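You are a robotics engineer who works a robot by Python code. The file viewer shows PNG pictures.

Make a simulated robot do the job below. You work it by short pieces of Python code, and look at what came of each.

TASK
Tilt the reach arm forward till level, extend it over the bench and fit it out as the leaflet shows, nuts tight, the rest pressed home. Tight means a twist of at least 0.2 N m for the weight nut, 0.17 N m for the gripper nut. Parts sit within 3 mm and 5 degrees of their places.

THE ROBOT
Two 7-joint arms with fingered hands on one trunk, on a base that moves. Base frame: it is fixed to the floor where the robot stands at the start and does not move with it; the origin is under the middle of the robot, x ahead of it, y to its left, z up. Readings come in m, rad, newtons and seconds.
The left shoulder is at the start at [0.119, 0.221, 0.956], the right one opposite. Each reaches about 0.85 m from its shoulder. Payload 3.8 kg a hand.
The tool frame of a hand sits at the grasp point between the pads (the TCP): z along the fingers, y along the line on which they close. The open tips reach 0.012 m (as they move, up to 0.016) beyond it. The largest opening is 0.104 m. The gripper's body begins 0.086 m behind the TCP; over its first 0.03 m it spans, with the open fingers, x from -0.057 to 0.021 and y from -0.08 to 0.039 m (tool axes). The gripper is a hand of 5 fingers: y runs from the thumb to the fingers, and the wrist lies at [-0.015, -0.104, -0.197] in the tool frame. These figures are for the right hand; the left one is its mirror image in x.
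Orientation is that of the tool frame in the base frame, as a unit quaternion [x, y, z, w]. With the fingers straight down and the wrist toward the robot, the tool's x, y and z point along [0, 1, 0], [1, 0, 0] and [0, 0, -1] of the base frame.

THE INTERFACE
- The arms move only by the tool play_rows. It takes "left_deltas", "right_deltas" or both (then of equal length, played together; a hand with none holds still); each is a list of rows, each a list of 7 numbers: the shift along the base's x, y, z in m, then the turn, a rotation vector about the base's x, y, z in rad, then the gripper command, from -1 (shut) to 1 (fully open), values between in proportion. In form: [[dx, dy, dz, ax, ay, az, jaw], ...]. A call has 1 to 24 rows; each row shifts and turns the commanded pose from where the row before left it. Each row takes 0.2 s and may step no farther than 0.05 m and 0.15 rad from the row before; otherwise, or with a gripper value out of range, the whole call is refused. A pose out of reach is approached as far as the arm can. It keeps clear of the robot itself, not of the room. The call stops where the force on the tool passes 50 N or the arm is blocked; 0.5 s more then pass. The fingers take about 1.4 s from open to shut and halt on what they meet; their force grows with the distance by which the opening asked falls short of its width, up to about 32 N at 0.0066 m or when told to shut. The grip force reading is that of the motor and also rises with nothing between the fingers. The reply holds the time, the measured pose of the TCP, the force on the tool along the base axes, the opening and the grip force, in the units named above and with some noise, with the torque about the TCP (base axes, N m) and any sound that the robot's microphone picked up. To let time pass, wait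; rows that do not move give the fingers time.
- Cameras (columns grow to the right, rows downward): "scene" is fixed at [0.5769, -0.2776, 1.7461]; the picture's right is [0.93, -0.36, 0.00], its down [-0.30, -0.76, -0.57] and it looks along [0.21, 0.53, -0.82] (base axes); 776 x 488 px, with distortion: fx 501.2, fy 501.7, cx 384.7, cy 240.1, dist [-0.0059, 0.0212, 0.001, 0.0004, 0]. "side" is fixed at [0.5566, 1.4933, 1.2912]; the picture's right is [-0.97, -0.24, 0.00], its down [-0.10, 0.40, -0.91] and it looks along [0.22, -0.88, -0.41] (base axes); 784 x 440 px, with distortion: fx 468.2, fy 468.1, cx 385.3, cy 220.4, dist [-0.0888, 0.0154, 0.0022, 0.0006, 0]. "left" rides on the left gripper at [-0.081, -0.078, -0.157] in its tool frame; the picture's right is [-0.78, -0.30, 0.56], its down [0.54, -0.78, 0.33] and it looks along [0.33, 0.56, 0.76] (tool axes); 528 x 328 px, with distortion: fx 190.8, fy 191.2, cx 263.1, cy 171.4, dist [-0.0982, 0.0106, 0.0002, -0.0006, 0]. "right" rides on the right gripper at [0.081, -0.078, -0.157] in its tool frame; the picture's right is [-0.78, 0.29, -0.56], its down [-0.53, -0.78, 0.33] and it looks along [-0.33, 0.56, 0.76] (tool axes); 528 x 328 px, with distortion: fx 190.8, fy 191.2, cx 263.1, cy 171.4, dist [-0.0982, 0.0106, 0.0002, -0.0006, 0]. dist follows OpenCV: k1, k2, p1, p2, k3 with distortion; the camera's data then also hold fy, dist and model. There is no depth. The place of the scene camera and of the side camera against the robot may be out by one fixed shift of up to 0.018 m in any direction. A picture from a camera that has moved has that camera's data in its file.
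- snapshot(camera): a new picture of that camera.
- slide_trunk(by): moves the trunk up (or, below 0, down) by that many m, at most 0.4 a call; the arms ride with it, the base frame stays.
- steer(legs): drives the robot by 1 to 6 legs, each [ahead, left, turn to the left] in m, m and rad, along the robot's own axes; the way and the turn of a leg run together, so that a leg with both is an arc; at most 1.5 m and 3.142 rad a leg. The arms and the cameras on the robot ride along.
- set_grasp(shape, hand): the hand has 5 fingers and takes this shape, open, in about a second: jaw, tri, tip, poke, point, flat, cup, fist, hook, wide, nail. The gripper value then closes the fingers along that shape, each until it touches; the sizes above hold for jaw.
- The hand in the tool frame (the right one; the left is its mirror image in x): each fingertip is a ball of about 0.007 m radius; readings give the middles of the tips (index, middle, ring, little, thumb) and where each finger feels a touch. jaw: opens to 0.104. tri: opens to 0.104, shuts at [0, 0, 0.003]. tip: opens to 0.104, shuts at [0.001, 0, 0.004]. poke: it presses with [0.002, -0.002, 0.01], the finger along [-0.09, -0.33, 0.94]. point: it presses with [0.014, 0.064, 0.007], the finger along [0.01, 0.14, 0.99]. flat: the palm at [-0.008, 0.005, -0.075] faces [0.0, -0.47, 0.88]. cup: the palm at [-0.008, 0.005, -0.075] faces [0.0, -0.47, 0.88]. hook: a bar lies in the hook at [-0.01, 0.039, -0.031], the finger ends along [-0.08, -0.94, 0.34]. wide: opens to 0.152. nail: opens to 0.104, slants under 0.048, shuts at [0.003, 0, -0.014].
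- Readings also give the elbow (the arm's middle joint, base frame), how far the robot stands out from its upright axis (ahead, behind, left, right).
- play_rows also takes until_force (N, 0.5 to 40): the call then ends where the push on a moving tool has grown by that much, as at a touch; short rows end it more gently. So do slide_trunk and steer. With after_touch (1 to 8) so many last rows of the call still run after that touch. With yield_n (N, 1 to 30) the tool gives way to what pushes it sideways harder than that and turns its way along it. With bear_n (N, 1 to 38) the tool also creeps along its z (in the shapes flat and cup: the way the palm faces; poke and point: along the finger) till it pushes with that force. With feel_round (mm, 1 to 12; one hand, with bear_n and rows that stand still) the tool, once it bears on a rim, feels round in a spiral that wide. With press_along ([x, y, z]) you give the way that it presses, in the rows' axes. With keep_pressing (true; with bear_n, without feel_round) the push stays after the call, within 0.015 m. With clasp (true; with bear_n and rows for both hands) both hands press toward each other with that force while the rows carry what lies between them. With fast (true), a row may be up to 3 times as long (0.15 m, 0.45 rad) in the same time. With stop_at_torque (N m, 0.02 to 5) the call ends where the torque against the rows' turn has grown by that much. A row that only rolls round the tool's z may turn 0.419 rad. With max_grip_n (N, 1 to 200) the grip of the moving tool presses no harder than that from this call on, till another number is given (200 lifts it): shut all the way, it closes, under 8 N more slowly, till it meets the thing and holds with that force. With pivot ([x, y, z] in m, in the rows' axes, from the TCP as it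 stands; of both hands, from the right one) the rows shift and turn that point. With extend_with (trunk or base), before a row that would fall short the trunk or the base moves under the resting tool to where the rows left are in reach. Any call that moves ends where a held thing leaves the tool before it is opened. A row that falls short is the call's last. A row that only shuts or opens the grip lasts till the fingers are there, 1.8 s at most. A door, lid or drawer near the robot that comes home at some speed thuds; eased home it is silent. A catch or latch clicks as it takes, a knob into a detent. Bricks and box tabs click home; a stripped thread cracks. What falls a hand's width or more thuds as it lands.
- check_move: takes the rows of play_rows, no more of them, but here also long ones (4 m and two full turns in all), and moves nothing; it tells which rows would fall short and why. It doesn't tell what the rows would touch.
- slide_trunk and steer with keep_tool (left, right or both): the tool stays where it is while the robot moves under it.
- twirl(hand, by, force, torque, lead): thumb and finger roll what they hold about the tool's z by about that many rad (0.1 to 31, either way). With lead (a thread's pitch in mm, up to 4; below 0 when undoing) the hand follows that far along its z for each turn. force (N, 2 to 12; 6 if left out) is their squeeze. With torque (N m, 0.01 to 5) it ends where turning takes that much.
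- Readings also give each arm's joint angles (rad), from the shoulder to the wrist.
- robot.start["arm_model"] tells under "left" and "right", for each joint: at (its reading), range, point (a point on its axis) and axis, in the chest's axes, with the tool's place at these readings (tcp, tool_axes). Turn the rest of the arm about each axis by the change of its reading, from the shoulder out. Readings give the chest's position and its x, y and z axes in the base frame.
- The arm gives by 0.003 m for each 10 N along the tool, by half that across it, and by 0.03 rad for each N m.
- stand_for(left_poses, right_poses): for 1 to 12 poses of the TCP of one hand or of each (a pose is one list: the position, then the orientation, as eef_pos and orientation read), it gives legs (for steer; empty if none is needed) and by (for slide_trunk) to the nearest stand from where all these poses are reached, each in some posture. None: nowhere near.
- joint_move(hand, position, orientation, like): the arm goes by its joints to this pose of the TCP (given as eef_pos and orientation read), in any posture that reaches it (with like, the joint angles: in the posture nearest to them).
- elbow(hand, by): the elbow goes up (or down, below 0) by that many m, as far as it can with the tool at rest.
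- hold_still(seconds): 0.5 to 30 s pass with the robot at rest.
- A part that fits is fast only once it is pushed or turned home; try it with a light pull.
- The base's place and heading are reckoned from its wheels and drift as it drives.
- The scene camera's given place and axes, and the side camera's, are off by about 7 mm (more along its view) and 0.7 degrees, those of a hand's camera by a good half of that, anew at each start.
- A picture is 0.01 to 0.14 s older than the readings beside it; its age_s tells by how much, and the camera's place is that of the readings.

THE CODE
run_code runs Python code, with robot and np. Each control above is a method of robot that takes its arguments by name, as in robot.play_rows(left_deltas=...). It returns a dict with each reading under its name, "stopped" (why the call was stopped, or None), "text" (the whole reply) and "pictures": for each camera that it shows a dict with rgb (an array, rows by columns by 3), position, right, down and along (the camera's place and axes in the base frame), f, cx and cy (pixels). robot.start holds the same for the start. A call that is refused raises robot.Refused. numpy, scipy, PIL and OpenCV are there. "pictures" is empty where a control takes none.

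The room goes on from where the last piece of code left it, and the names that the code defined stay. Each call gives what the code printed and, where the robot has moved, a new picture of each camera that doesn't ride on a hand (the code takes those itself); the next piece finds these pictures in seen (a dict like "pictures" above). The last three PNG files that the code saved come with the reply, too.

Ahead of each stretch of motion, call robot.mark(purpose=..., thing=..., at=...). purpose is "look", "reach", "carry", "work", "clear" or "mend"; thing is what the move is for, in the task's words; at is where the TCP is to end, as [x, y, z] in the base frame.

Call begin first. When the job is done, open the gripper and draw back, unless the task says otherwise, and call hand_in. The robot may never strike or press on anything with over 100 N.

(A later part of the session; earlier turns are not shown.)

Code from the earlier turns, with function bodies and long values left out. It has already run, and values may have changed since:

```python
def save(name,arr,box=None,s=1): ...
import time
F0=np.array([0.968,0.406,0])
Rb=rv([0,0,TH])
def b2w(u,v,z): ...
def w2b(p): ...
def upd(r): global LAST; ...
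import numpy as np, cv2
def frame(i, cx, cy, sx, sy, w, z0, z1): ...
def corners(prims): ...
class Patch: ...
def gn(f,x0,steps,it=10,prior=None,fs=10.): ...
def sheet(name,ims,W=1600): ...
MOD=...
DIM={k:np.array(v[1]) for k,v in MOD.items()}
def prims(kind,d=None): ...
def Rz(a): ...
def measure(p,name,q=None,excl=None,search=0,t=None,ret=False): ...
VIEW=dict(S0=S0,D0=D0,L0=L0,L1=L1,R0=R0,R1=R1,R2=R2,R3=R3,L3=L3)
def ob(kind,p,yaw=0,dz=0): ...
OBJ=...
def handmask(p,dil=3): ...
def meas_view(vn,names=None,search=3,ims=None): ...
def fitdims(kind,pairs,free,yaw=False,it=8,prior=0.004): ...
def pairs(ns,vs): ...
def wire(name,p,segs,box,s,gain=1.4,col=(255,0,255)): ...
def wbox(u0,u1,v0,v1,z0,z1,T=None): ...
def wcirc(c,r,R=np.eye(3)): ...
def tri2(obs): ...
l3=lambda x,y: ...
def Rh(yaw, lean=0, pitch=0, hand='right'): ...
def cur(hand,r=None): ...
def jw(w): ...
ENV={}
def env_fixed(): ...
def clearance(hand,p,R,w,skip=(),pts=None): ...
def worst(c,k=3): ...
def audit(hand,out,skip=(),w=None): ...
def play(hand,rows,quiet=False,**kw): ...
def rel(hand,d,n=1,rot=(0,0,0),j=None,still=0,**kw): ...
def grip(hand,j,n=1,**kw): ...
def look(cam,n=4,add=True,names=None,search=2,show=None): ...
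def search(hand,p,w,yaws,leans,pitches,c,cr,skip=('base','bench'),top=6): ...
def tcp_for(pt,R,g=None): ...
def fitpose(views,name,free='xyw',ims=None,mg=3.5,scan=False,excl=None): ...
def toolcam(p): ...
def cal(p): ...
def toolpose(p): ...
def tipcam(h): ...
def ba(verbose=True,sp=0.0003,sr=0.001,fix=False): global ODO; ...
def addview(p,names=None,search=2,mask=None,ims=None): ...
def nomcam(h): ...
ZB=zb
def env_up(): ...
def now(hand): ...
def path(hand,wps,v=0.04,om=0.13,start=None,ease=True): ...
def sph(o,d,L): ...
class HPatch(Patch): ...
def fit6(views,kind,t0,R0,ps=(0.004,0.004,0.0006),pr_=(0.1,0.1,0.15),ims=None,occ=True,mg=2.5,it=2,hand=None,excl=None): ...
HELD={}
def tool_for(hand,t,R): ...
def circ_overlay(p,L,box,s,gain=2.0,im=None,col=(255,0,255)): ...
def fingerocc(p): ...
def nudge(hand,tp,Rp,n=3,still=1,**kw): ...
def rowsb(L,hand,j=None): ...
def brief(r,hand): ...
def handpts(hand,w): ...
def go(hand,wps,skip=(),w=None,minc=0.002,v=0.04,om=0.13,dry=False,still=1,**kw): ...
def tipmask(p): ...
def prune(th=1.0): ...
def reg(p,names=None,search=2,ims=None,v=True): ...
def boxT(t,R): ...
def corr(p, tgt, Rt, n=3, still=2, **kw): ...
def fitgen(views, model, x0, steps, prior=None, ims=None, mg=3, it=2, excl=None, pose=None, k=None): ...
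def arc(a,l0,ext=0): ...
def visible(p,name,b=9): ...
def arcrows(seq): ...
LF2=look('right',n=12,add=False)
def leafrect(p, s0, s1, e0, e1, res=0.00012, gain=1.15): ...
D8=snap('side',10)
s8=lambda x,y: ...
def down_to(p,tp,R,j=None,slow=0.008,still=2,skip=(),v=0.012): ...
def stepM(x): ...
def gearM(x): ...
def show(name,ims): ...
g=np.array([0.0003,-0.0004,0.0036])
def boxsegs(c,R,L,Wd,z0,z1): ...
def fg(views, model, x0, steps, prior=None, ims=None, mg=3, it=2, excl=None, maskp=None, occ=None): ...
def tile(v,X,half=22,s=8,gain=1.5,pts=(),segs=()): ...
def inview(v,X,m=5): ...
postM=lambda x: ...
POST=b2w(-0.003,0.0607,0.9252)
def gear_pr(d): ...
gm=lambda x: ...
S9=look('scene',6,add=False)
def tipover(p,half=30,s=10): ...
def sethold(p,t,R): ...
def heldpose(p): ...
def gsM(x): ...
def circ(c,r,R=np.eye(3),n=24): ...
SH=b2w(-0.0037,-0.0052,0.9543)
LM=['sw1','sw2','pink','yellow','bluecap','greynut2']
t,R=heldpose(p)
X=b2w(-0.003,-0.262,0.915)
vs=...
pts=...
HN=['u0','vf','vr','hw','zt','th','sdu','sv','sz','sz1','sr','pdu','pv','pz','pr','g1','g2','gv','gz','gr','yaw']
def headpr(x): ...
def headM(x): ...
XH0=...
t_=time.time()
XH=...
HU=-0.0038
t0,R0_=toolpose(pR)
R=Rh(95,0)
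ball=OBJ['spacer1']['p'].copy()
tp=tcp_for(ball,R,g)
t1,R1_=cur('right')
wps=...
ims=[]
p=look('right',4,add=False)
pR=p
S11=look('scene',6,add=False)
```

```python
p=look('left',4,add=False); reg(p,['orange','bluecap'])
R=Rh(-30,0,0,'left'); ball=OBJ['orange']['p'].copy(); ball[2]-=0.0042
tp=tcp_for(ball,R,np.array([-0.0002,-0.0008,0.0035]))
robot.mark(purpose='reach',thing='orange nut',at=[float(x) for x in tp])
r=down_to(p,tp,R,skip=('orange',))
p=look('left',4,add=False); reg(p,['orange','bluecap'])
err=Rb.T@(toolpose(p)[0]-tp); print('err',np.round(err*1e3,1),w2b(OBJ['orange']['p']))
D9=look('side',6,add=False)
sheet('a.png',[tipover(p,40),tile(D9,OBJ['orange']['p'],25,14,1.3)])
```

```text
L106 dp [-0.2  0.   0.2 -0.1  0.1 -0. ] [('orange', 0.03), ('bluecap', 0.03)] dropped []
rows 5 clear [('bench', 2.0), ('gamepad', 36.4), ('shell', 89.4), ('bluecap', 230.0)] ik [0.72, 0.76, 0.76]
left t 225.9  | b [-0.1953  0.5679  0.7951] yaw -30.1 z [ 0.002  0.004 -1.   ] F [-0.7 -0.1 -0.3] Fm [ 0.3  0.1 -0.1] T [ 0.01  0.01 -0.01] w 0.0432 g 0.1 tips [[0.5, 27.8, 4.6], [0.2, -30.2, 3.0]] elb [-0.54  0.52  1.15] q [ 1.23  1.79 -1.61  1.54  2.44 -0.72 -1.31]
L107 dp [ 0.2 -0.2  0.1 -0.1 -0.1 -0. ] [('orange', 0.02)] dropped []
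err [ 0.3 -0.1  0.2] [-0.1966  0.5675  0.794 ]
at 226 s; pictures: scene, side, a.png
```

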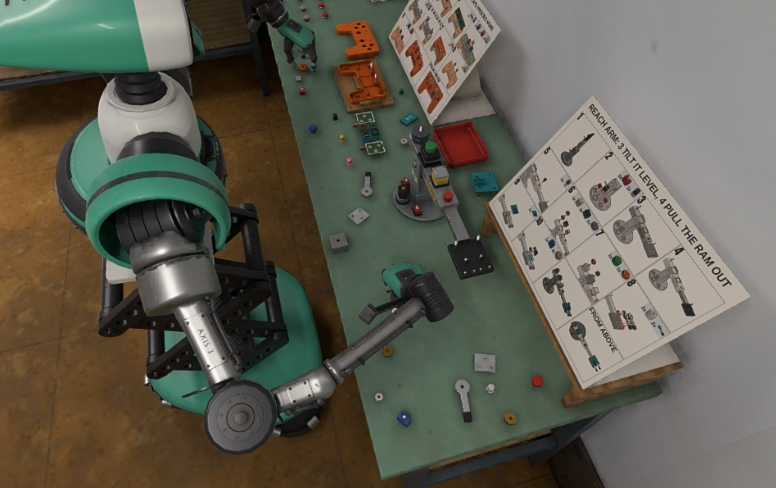

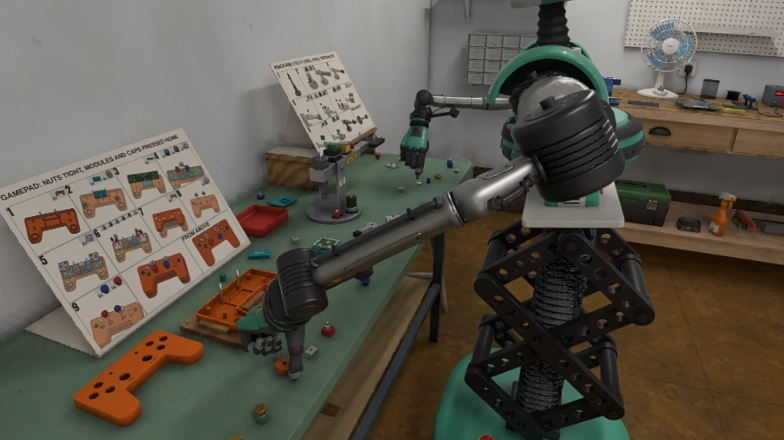

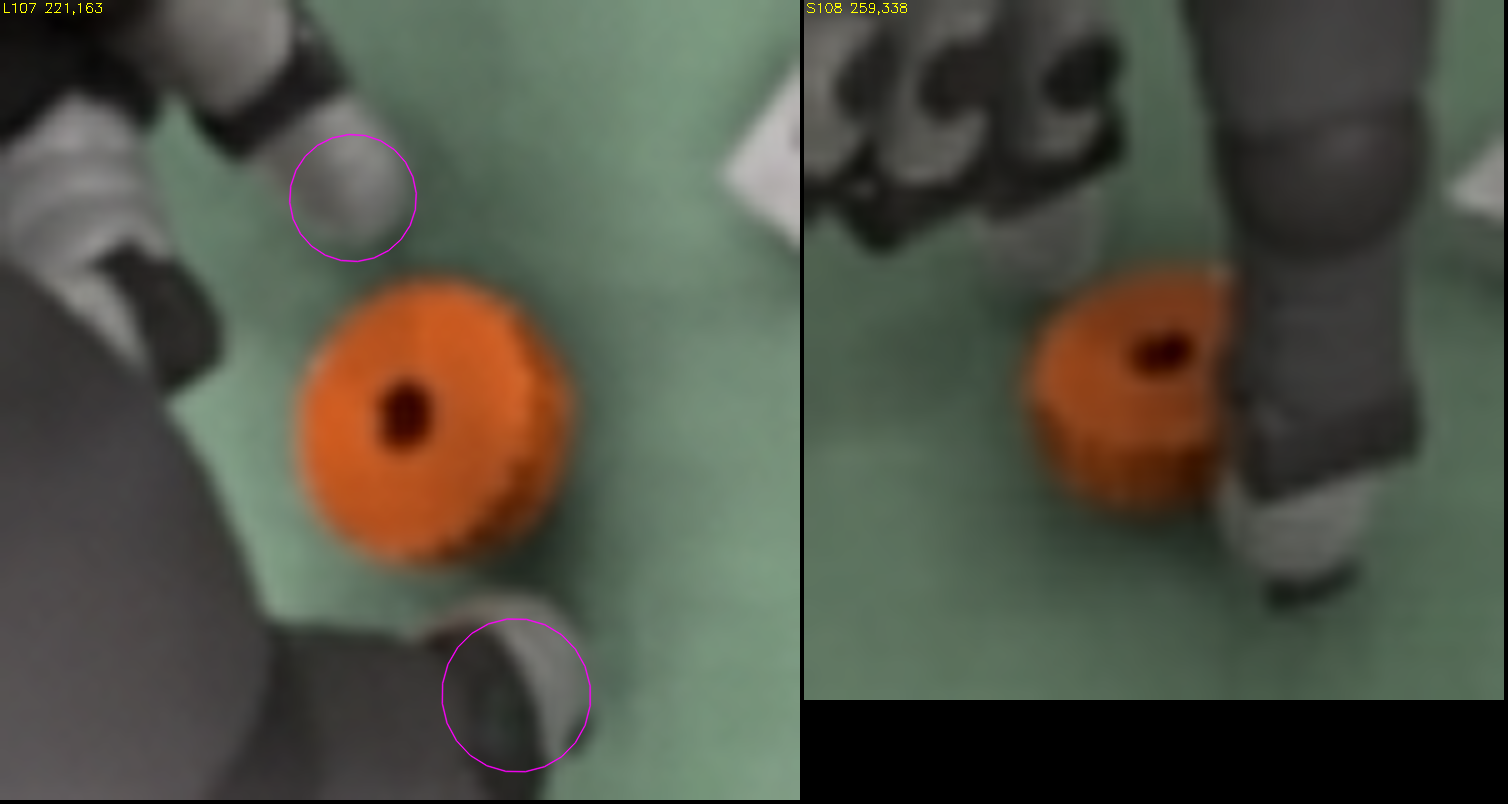

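```python
r=play('left',[[0,0,0,0,0,0,-1.]]*3,max_grip_n=12)
ims=[]
OBJ['orange']['gone']=True
p=look('left',4,add=False); pn=VIEW['L107']; p['dp']=pn['dp'].copy()
t,R=fit6([p],'orange',OBJ['orange']['p'],np.eye(3),ps=(0.002,0.002,0.0002),pr_=(0.003,0.003,0.001),ims=ims)
fit6([p],'orange',OBJ['orange']['p'],np.eye(3),ps=(0.002,0.002,0.0002),pr_=(0.1,0.1,0.001))
sethold(p,t,np.eye(3)); t0,R0_=toolpose(p); pO=p
sheet('a.png',ims+[tipover(p,40),tile(look('side',6,add=False),OBJ['orange']['p'],25,14,1.3)])
```

```text
left t 228.0  | b [-0.1954  0.568   0.7952] yaw -30.0 z [ 0.006  0.006 -1.   ] F [-0.6 -0.4  0.2] Fm [ 0.2 -0.1 -0.2] T [-0.02  0.03  0.  ] w 0.0228 g 11.7 tips [[-0.5, 16.8, 4.2], [-0.2, -19.0, 3.2]] elb [-0.54  0.52  1.15] q [ 1.23  1.79 -1.61  1.54  2.44 -0.72 -1.31]
   > left_touch: [[-0.0004, 0.0122, 0.0045], -, -, -, [0.0001, -0.0136, 0.0029]]
orange at [-0.195   0.5666  0.7939] yaw 6.2 tilt(u,v) [ 0.1 -0. ] rms 5.9 sd [0.17 0.11 0.17] [0.2 0.3 0.1]
orange at [-0.1947  0.5667  0.794 ] yaw 6.2 tilt(u,v) [4.8 0. ] rms 5.7 sd [0.18 0.11 0.21] [1.  1.  0.1]
in tool [-0.0002  0.0007 -0.0003]
at 228 s; pictures: scene, side, a.png
```

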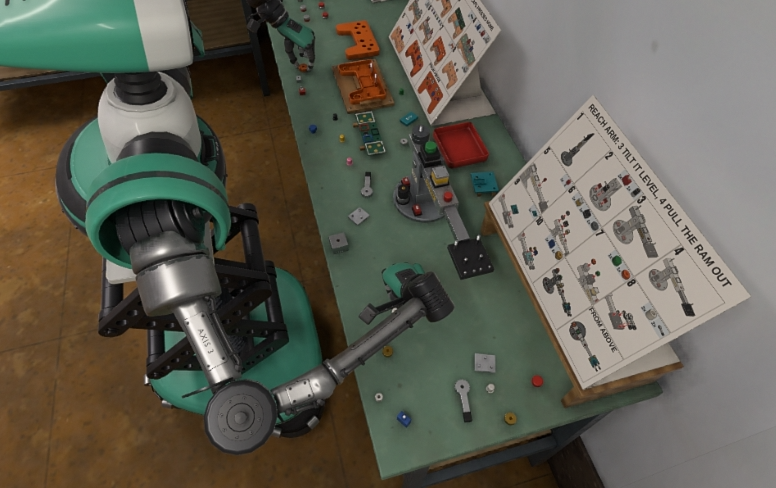

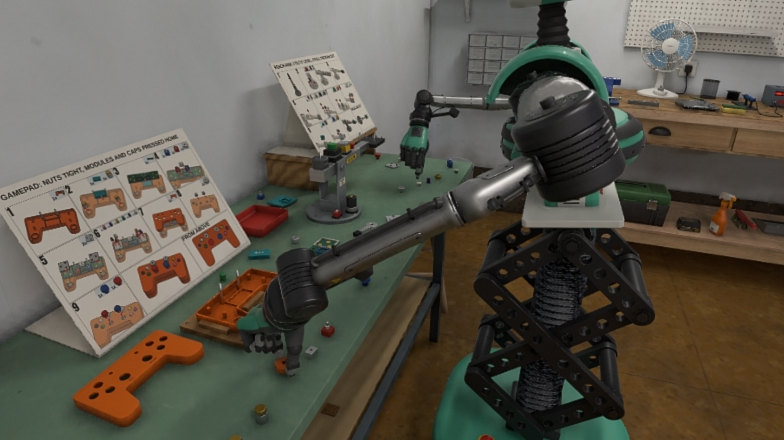

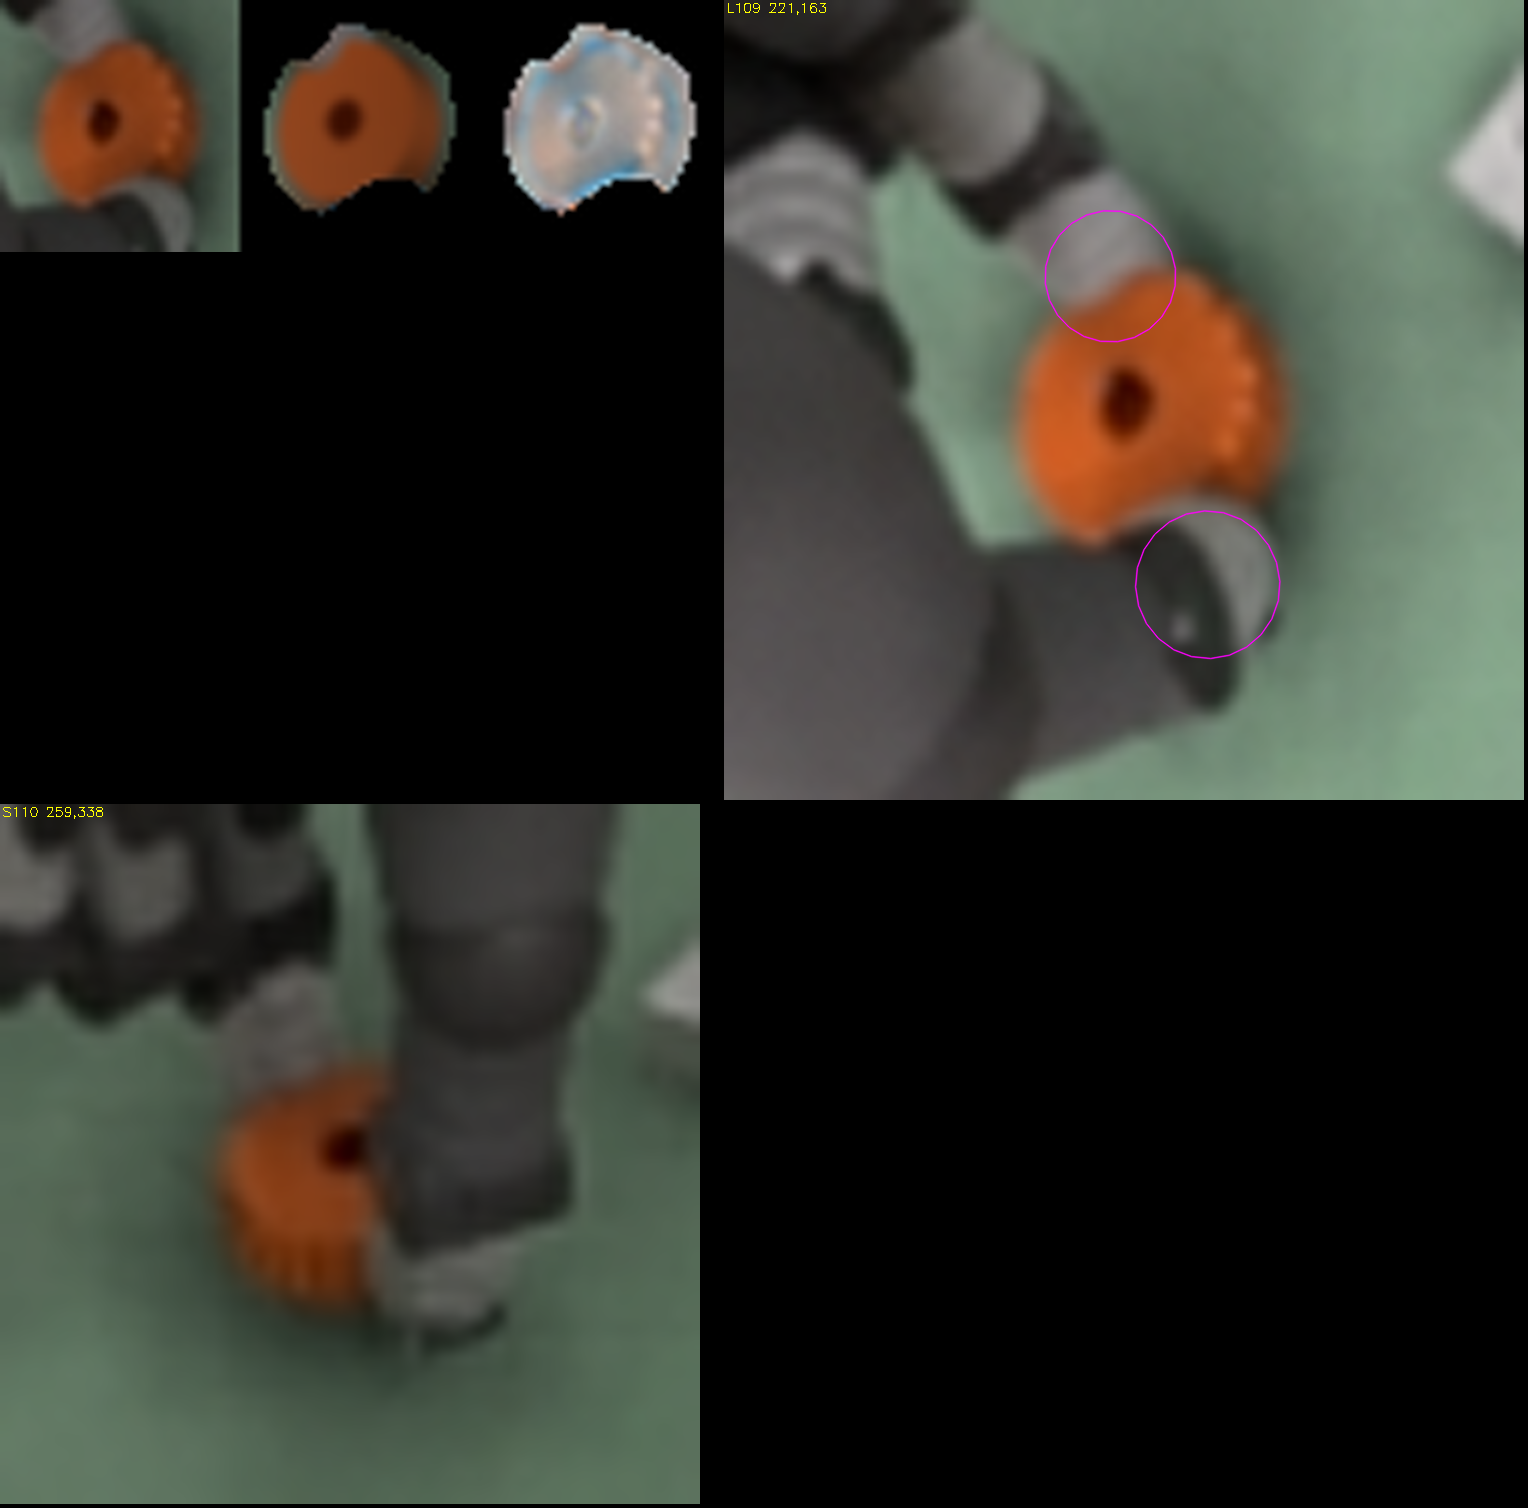

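```python
Rp=Rh(-45,0,0,'left'); Rt=Rp@HELD['left'][1]
hov=POST.copy(); hov[2]=0.9645+0.007+0.0137
tp,Rp=tool_for('left',hov,Rt)
robot.mark(purpose='carry',thing='orange nut',at=[float(x) for x in tp-[0,0,0.012]])
t1,R1_=cur('left')
wps=[(t1+[0,0,0.03],R1_,None,0.014),(b2w(-0.17,0.49,0.90),Rh(-33,0,0,'left'),None),(b2w(-0.04,0.13,1.005),Rh(-44,0,0,'left'),None,0.045),(tp+[0,0,0.015],Rp,None,0.03),(tp,Rp,None,0.01)]
r=go('left',wps,skip=('bench',),w=0.026,still=2)
LML=['pin2','gear2','green2','sw1','sw2','greynut','greynut2']
p=look('left',4,add=False); ims=[]
reg(p,LML,ims=ims)
t,R=heldpose(p); print(w2b(t),w2b(POST))
S10=look('scene',6,add=False); D9=look('side',6,add=False)
fit6([p],'orange',t,R,ps=(0.001,0.001,0.0003),pr_=(0.1,0.1,0.001),ims=ims)
fit6([p,S10],'orange',t,R,ps=(0.002,0.002,0.002),pr_=(0.1,0.1,0.001),ims=ims)
segs=circ(t,0.0135,R)+circ(t,0.0035,R)+circ(t-R[:,2]*0.008,0.0135,R)+[(POST+[0,0,0.023],POST+[0,0,0.039])]
ims+=[tile(S10,t-[0,0,0.02],22,12,1.5,segs=segs),tile(D9,t-[0,0,0.02],22,12,1.3,segs=segs),tile(p,t-[0,0,0.015],30,9,1.6,segs=segs)]
sheet('a.png',ims)
```

```text
rows 20 clear [('post', 12.1), ('w2on', 25.9), ('step', 34.8), ('green2', 37.4)] ik [0.75, 0.69, 0.59, 0.46, 0.5, 0.69, 0.82, 0.82]
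left t 232.6  | b [-0.0027  0.0602  0.9856] yaw -44.8 z [-0.002 -0.001 -1.   ] F [-0.5  0.1 -0.5] Fm [ 0.3 -0.5 -0.5] T [-0.06 -0.01  0.04] w 0.021 g 11.3 tips [[-0.5, 16.8, 4.2], [-0.6, -19.3, 3.3]] elb [-0.27  0.39  1.09] q [ 1.49  0.66 -1.14  1.7   1.3  -1.24  0.19]
   > left_touch: [[-0.001, 0.0133, 0.0033], -, -, -, [-0.001, -0.0135, 0.0024]]
L111 dp [-0.2 -0.3 -0.6 -0.   0.2 -0.4] [('pin2', 0.06), ('green2', 0.37), ('sw1', 0.04), ('sw2', 0.13), ('greynut', 0.13), ('greynut2', 0.09)] dropped []
[-0.0022  0.0607  0.9854] [-0.003   0.0607  0.9252]
orange at [-0.0026  0.0606  0.9856] yaw -8.8 tilt(u,v) [8.5 3.2] rms 9.8 sd [0.37 0.18 0.45] [2.  2.  0.1]
orange at [-0.0023  0.0606  0.9853] yaw -8.9 tilt(u,v) [7.5 4.4] rms 9.8 sd [0.28 0.17 0.34] [1.6 1.6 0.1]
at 233 s; pictures: scene, side, a.png
```

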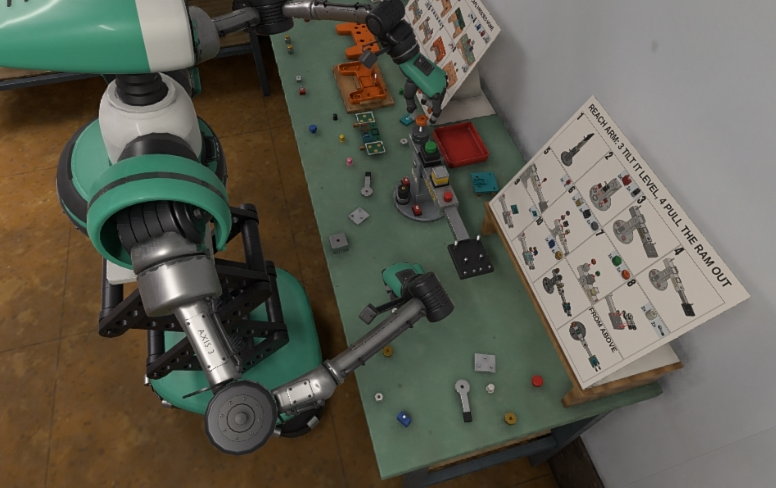

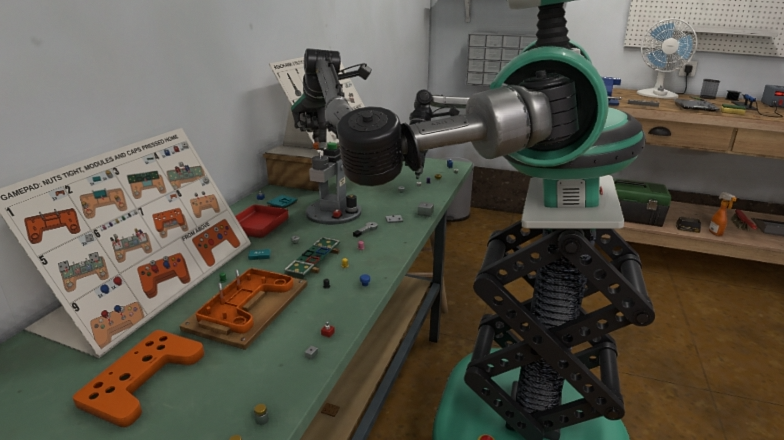

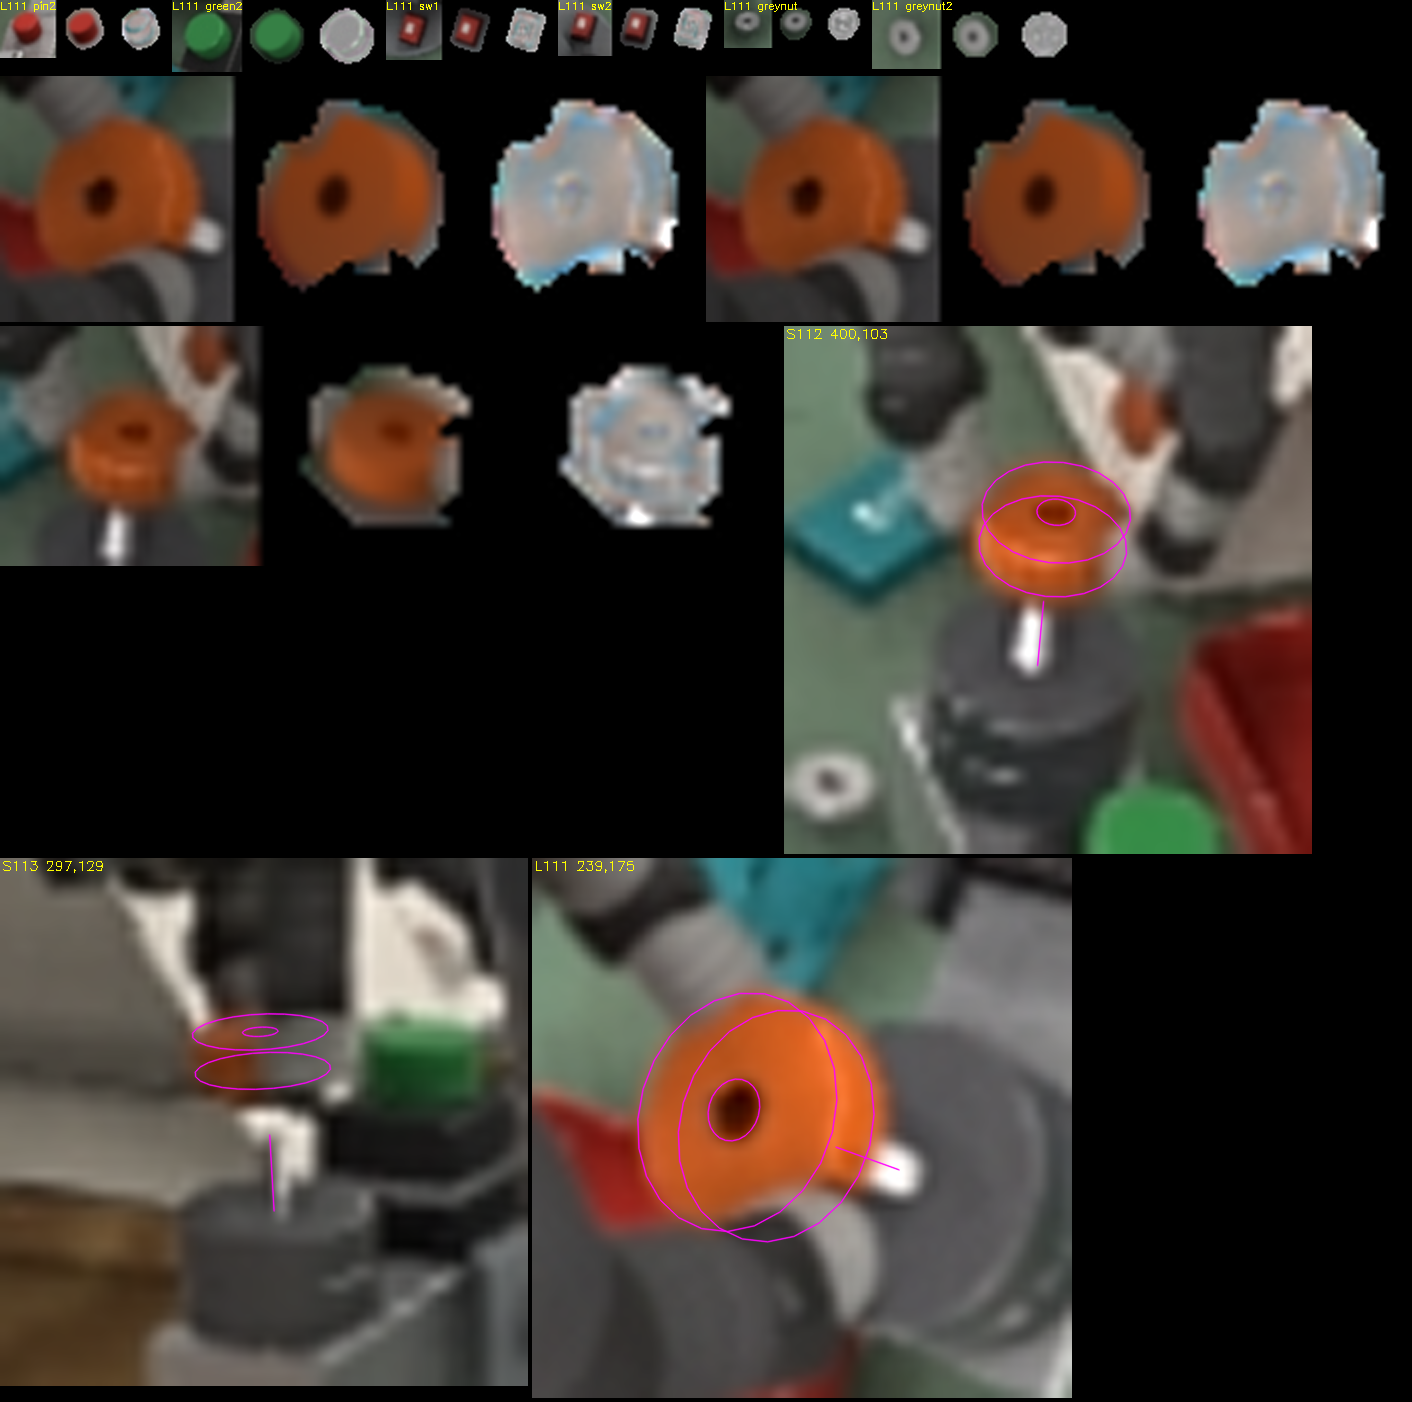

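```python
ims=[]
def nutpr(d):  # r, head thickness, hole r, hub r, total height, chamfer
    return [('cyl',0,0,0,d[0],-d[1],0),('cyl',2,0,0,d[3],-d[4],-d[1]),('disc',1,0,0,d[2],0)]
ob_=w2b(OBJ['orange']['p'])
XO=fg([VIEW['L107'],VIEW['L90'],VIEW['L72'],VIEW['L74']],lambda x:(nutpr([x[3],x[4],x[5],0.0065,0.0137]),np.eye(3),b2w(*x[:3])),np.r_[ob_,0.0135,0.0085,0.0035],[.0002]*6,ims=ims,prior=[.002]*6,mg=2.5,occ=True)
D8['name']='D8'
XO2=fg([D8],lambda x:(nutpr([x[3],x[4],x[5],x[6],0.0137]),np.eye(3),b2w(*x[:3])),np.r_[ob_,0.0135,0.0085,0.0035,0.0065],[.0002]*7,ims=ims,prior=[.002]*7,mg=2.5)
MOD['orange']=(nutpr,None); DIM['orange']=np.array([XO[3],XO[4],XO[5],0.0065,0.0137])
print('free'); fit6([VIEW['L107']],'orange',b2w(*XO[:3]),np.eye(3),ps=(0.002,0.002,0.0002),pr_=(0.2,0.2,0.001),ims=ims)
print('pinched'); fit6([pO],'orange',b2w(*XO[:3]),np.eye(3),ps=(0.002,0.002,0.0002),pr_=(0.2,0.2,0.001),ims=ims)
print('hover'); t,R=heldpose(p); fit6([p],'orange',t,R,ps=(0.002,0.002,0.0002),pr_=(0.2,0.2,0.001),ims=ims,mg=1.5)
for v in (VIEW['L107'],pO,p): ims.append(tile(v,toolpose(v)[0]-[0,0,0.003],20,13,1.5))
sheet('a.png',ims)
```

```text
x [-0.1966  0.5674  0.7941  0.0135  0.0073  0.0034] sd [0.03 0.02 0.08 0.04 0.25 0.03] rms 4.2
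x [-0.1966  0.5679  0.7942  0.0137  0.0068  0.0035  0.0068] sd [0.16 0.19 0.22 0.09 0.29 0.18 1.41] rms 3.7
free
orange at [-0.1968  0.5676  0.7941] yaw 6.2 tilt(u,v) [ 1.2 -0.1] rms 3.9 sd [0.15 0.07 0.18] [0.8 0.7 0.1]
pinched
orange at [-0.195   0.5666  0.7943] yaw 6.3 tilt(u,v) [ 5.5 -0.8] rms 5.5 sd [0.2  0.12 0.21] [1.1 1.2 0.1]
hover
orange at [-0.0025  0.0606  0.9854] yaw -9.5 tilt(u,v) [10.8  9.5] rms 5.9 sd [0.22 0.11 0.22] [1.3 1.3 0.1]
at 233 s; pictures: a.png
```

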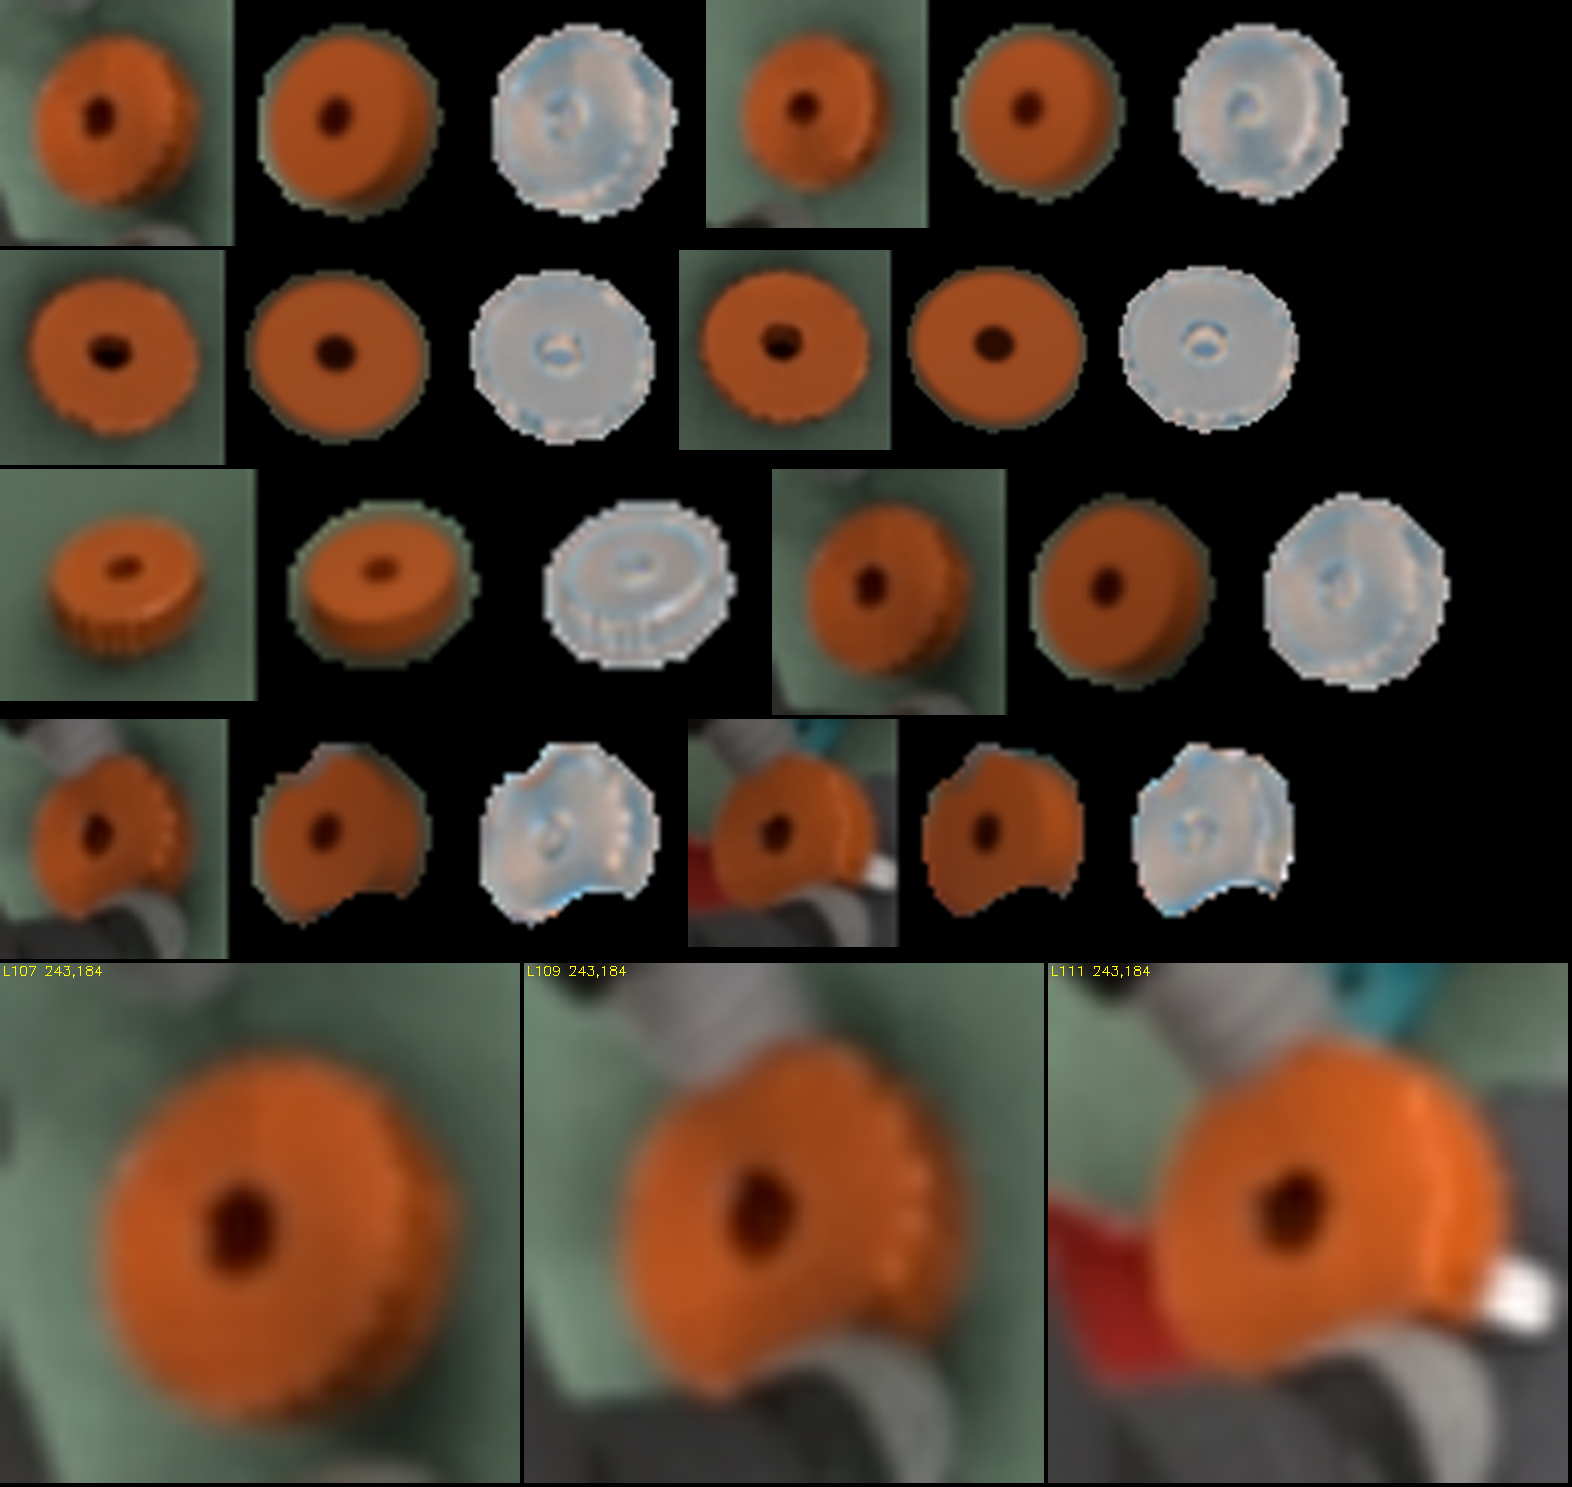

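```python
tg=POST.copy(); tg[2]=0.9815
r=corr(p,tg,Rt,n=1,still=1)
p=look('left',4,add=False); reg(p,LML)
t,R=heldpose(p); d=Rb.T@(POST-t); print(w2b(t),d)
if np.hypot(*d[:2])<0.0015:
    r=play('left',rowsb([[d[0]*.7,d[1]*.7,-0.002]]+[[0,0,-0.002]]*10,'left'),until_force=4)
    p=look('left',4,add=False); reg(p,LML)
    t,R=heldpose(p); print(w2b(t),w2b(POST))
    S10=look('scene',6,add=False)
    segs=circ(t,0.0135,R)+circ(t,0.0035,R)+circ(t-R[:,2]*0.0075,0.0135,R)+[(POST+[0,0,0.023],POST+[0,0,0.039])]
    sheet('a.png',[tile(S10,t-[0,0,0.01],22,14,1.5,segs=segs),tile(p,t-[0,0,0.01],30,11,1.6,segs=segs),tile(p,t-[0,0,0.01],30,11,1.6)])
```

```text
corr [-0.8  0.  -3.9] [ 0.  -0.1 -0.3]
left t 233.2  | b [-0.0039  0.0613  0.9807] yaw -45.3 z [-0.004 -0.002 -1.   ] F [-0.1  0.1 -0.1]  T [ 0.01 -0.02  0.  ] w 0.021 g 12.2 tips [[-0.5, 16.8, 4.2], [-0.6, -19.3, 3.3]] elb [-0.27  0.39  1.09] q [ 1.48  0.66 -1.14  1.7   1.3  -1.23  0.18]
   > left_touch: [[-0.0012, 0.0124, 0.0042], -, -, -, [-0.0004, -0.0145, 0.0039]]
L114 dp [ 0.   0.5  0.3  0.3 -0.1  0.3] [('pin2', 0.1), ('green2', 0.02), ('sw1', 0.16), ('sw2', 0.07), ('greynut', 0.18), ('greynut2', 0.03)] dropped []
[-0.0028  0.0612  0.9803] [-0.0002 -0.0005 -0.0551]
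left t 235.8 STOP stopped in row 10 (left hand): the force on the tool changed by as much as was asked; the  | b [-0.0044  0.0609  0.9663] yaw -45.3 z [-0.004 -0.002 -1.   ] F [0.5 0.7 2. ]  T [-0.    0.02  0.  ] w 0.0211 g 12.1 tips [[-0.5, 16.8, 4.2], [-0.6, -19.3, 3.3]] elb [-0.27  0.39  1.08] q [ 1.46  0.67 -1.15  1.71  1.28 -1.21  0.18]
   > left_touch: [[-0.0013, 0.0131, 0.0044], -, -, -, [-0.0002, -0.0141, 0.0022]]
L115 dp [ 0.3  0.7 -0.3  0.7 -0.2 -0.3] [('pin2', 0.04), ('green2', 0.05), ('sw1', 0.04), ('sw2', 0.24), ('greynut', 0.09), ('greynut2', 0.2)] dropped []
[-0.0033  0.0606  0.9662] [-0.003   0.0607  0.9252]
at 236 s; pictures: scene, side, a.png
```

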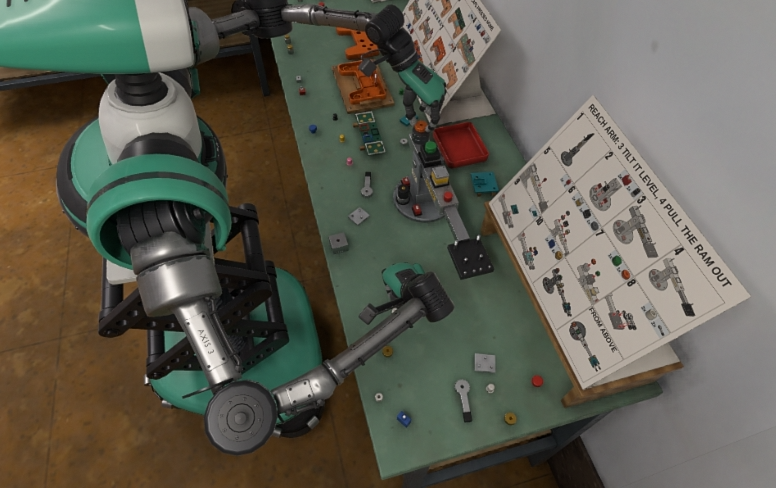

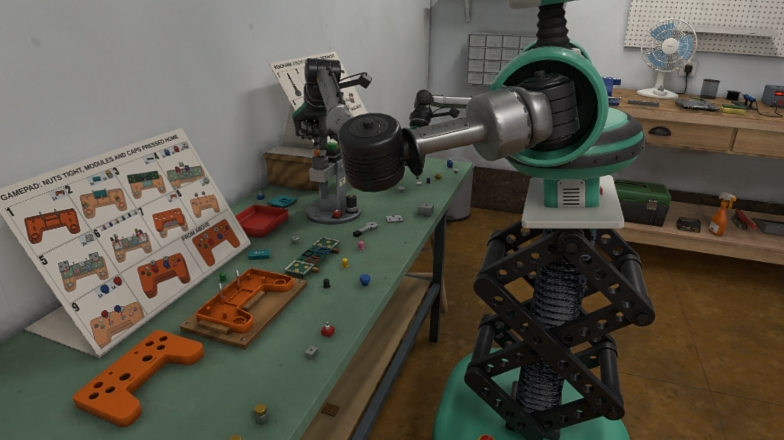

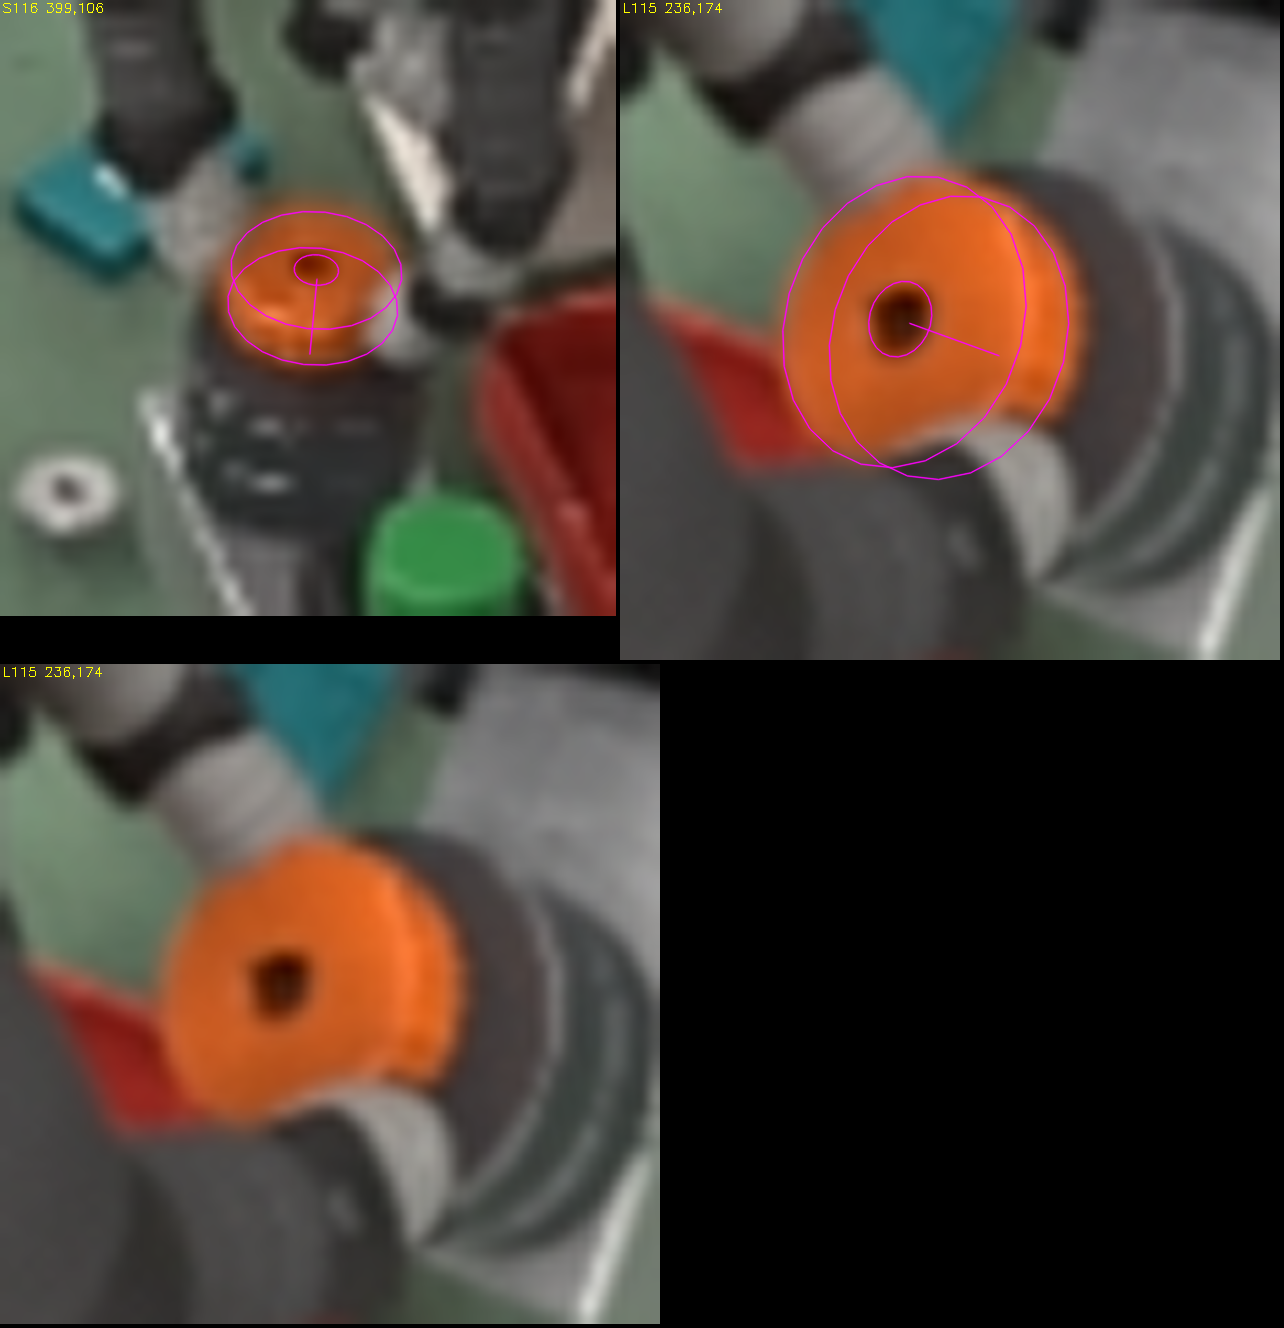

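```python
robot.mark(purpose='work',thing='orange weight nut',at=[float(x) for x in toolpose(p)[0]-[0,0,0.0045]])
r=upd(robot.twirl(hand='left',by=6.3,force=6,torque=0.25,lead=1.5)); brief(r,'left')
def nutz(p,kind,c,z0,views=(),ims=None):
    # nut on a known axis: only its height is free
    f=lambda x:(prims(kind),np.eye(3),np.r_[c[:2],0]+Rb@np.array([x[1],x[2],0])+[0,0,x[0]])
    return fg([p]+list(views),f,[z0,0,0],[.0002]*3,prior=[.005,.0002,.0002],ims=ims,mg=1.5,occ=True)
p=look('left',4,add=False); reg(p,LML); ims=[]
S10=look('scene',6,add=False)
x=nutz(VIEW['L115'],'orange',POST,0.966,ims=ims)
x=nutz(p,'orange',POST,0.9645,ims=ims)
print(w2b(toolpose(p)[0]))
t=POST.copy(); t[2]=x[0]
segs=circ(t,0.0135)+circ(t,0.0035)+circ(t-[0,0,0.0075],0.0135)
sheet('a.png',ims+[tile(S10,t-[0,0,0.01],22,14,1.5,segs=segs),tile(p,t-[0,0,0.01],30,11,1.6,segs=segs)])
```

```text
left t 258.2  | b [-0.0028  0.0614  0.9645] yaw -45.3 z [-0.004 -0.002 -1.   ] F [-0.1  0.8  0.3]  T [-0.02 -0.    0.02] w 0.0283 g 0.0 tips [[-0.5, 20.7, 3.9], [-0.3, -24.1, 2.6]] elb [-0.27  0.39  1.08] q [ 1.46  0.67 -1.15  1.71  1.28 -1.21  0.18]
   > fingers rolled: 6.266
   > strokes: 11
L117 dp [ 0.  -0.2  0.3 -0.1 -0.2 -0.8] [('pin2', 0.05), ('green2', 0.03), ('sw1', 0.08), ('sw2', 0.11), ('greynut', 0.07), ('greynut2', 0.22)] dropped []
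x [ 0.9661 -0.0005 -0.0001] sd [0.19 0.17 0.11] rms 6.1
x [ 0.9641 -0.     -0.0001] sd [0.21 0.15 0.07] rms 4.9
[-0.0031  0.0613  0.9641]
at 258 s; pictures: scene, side, a.png
```

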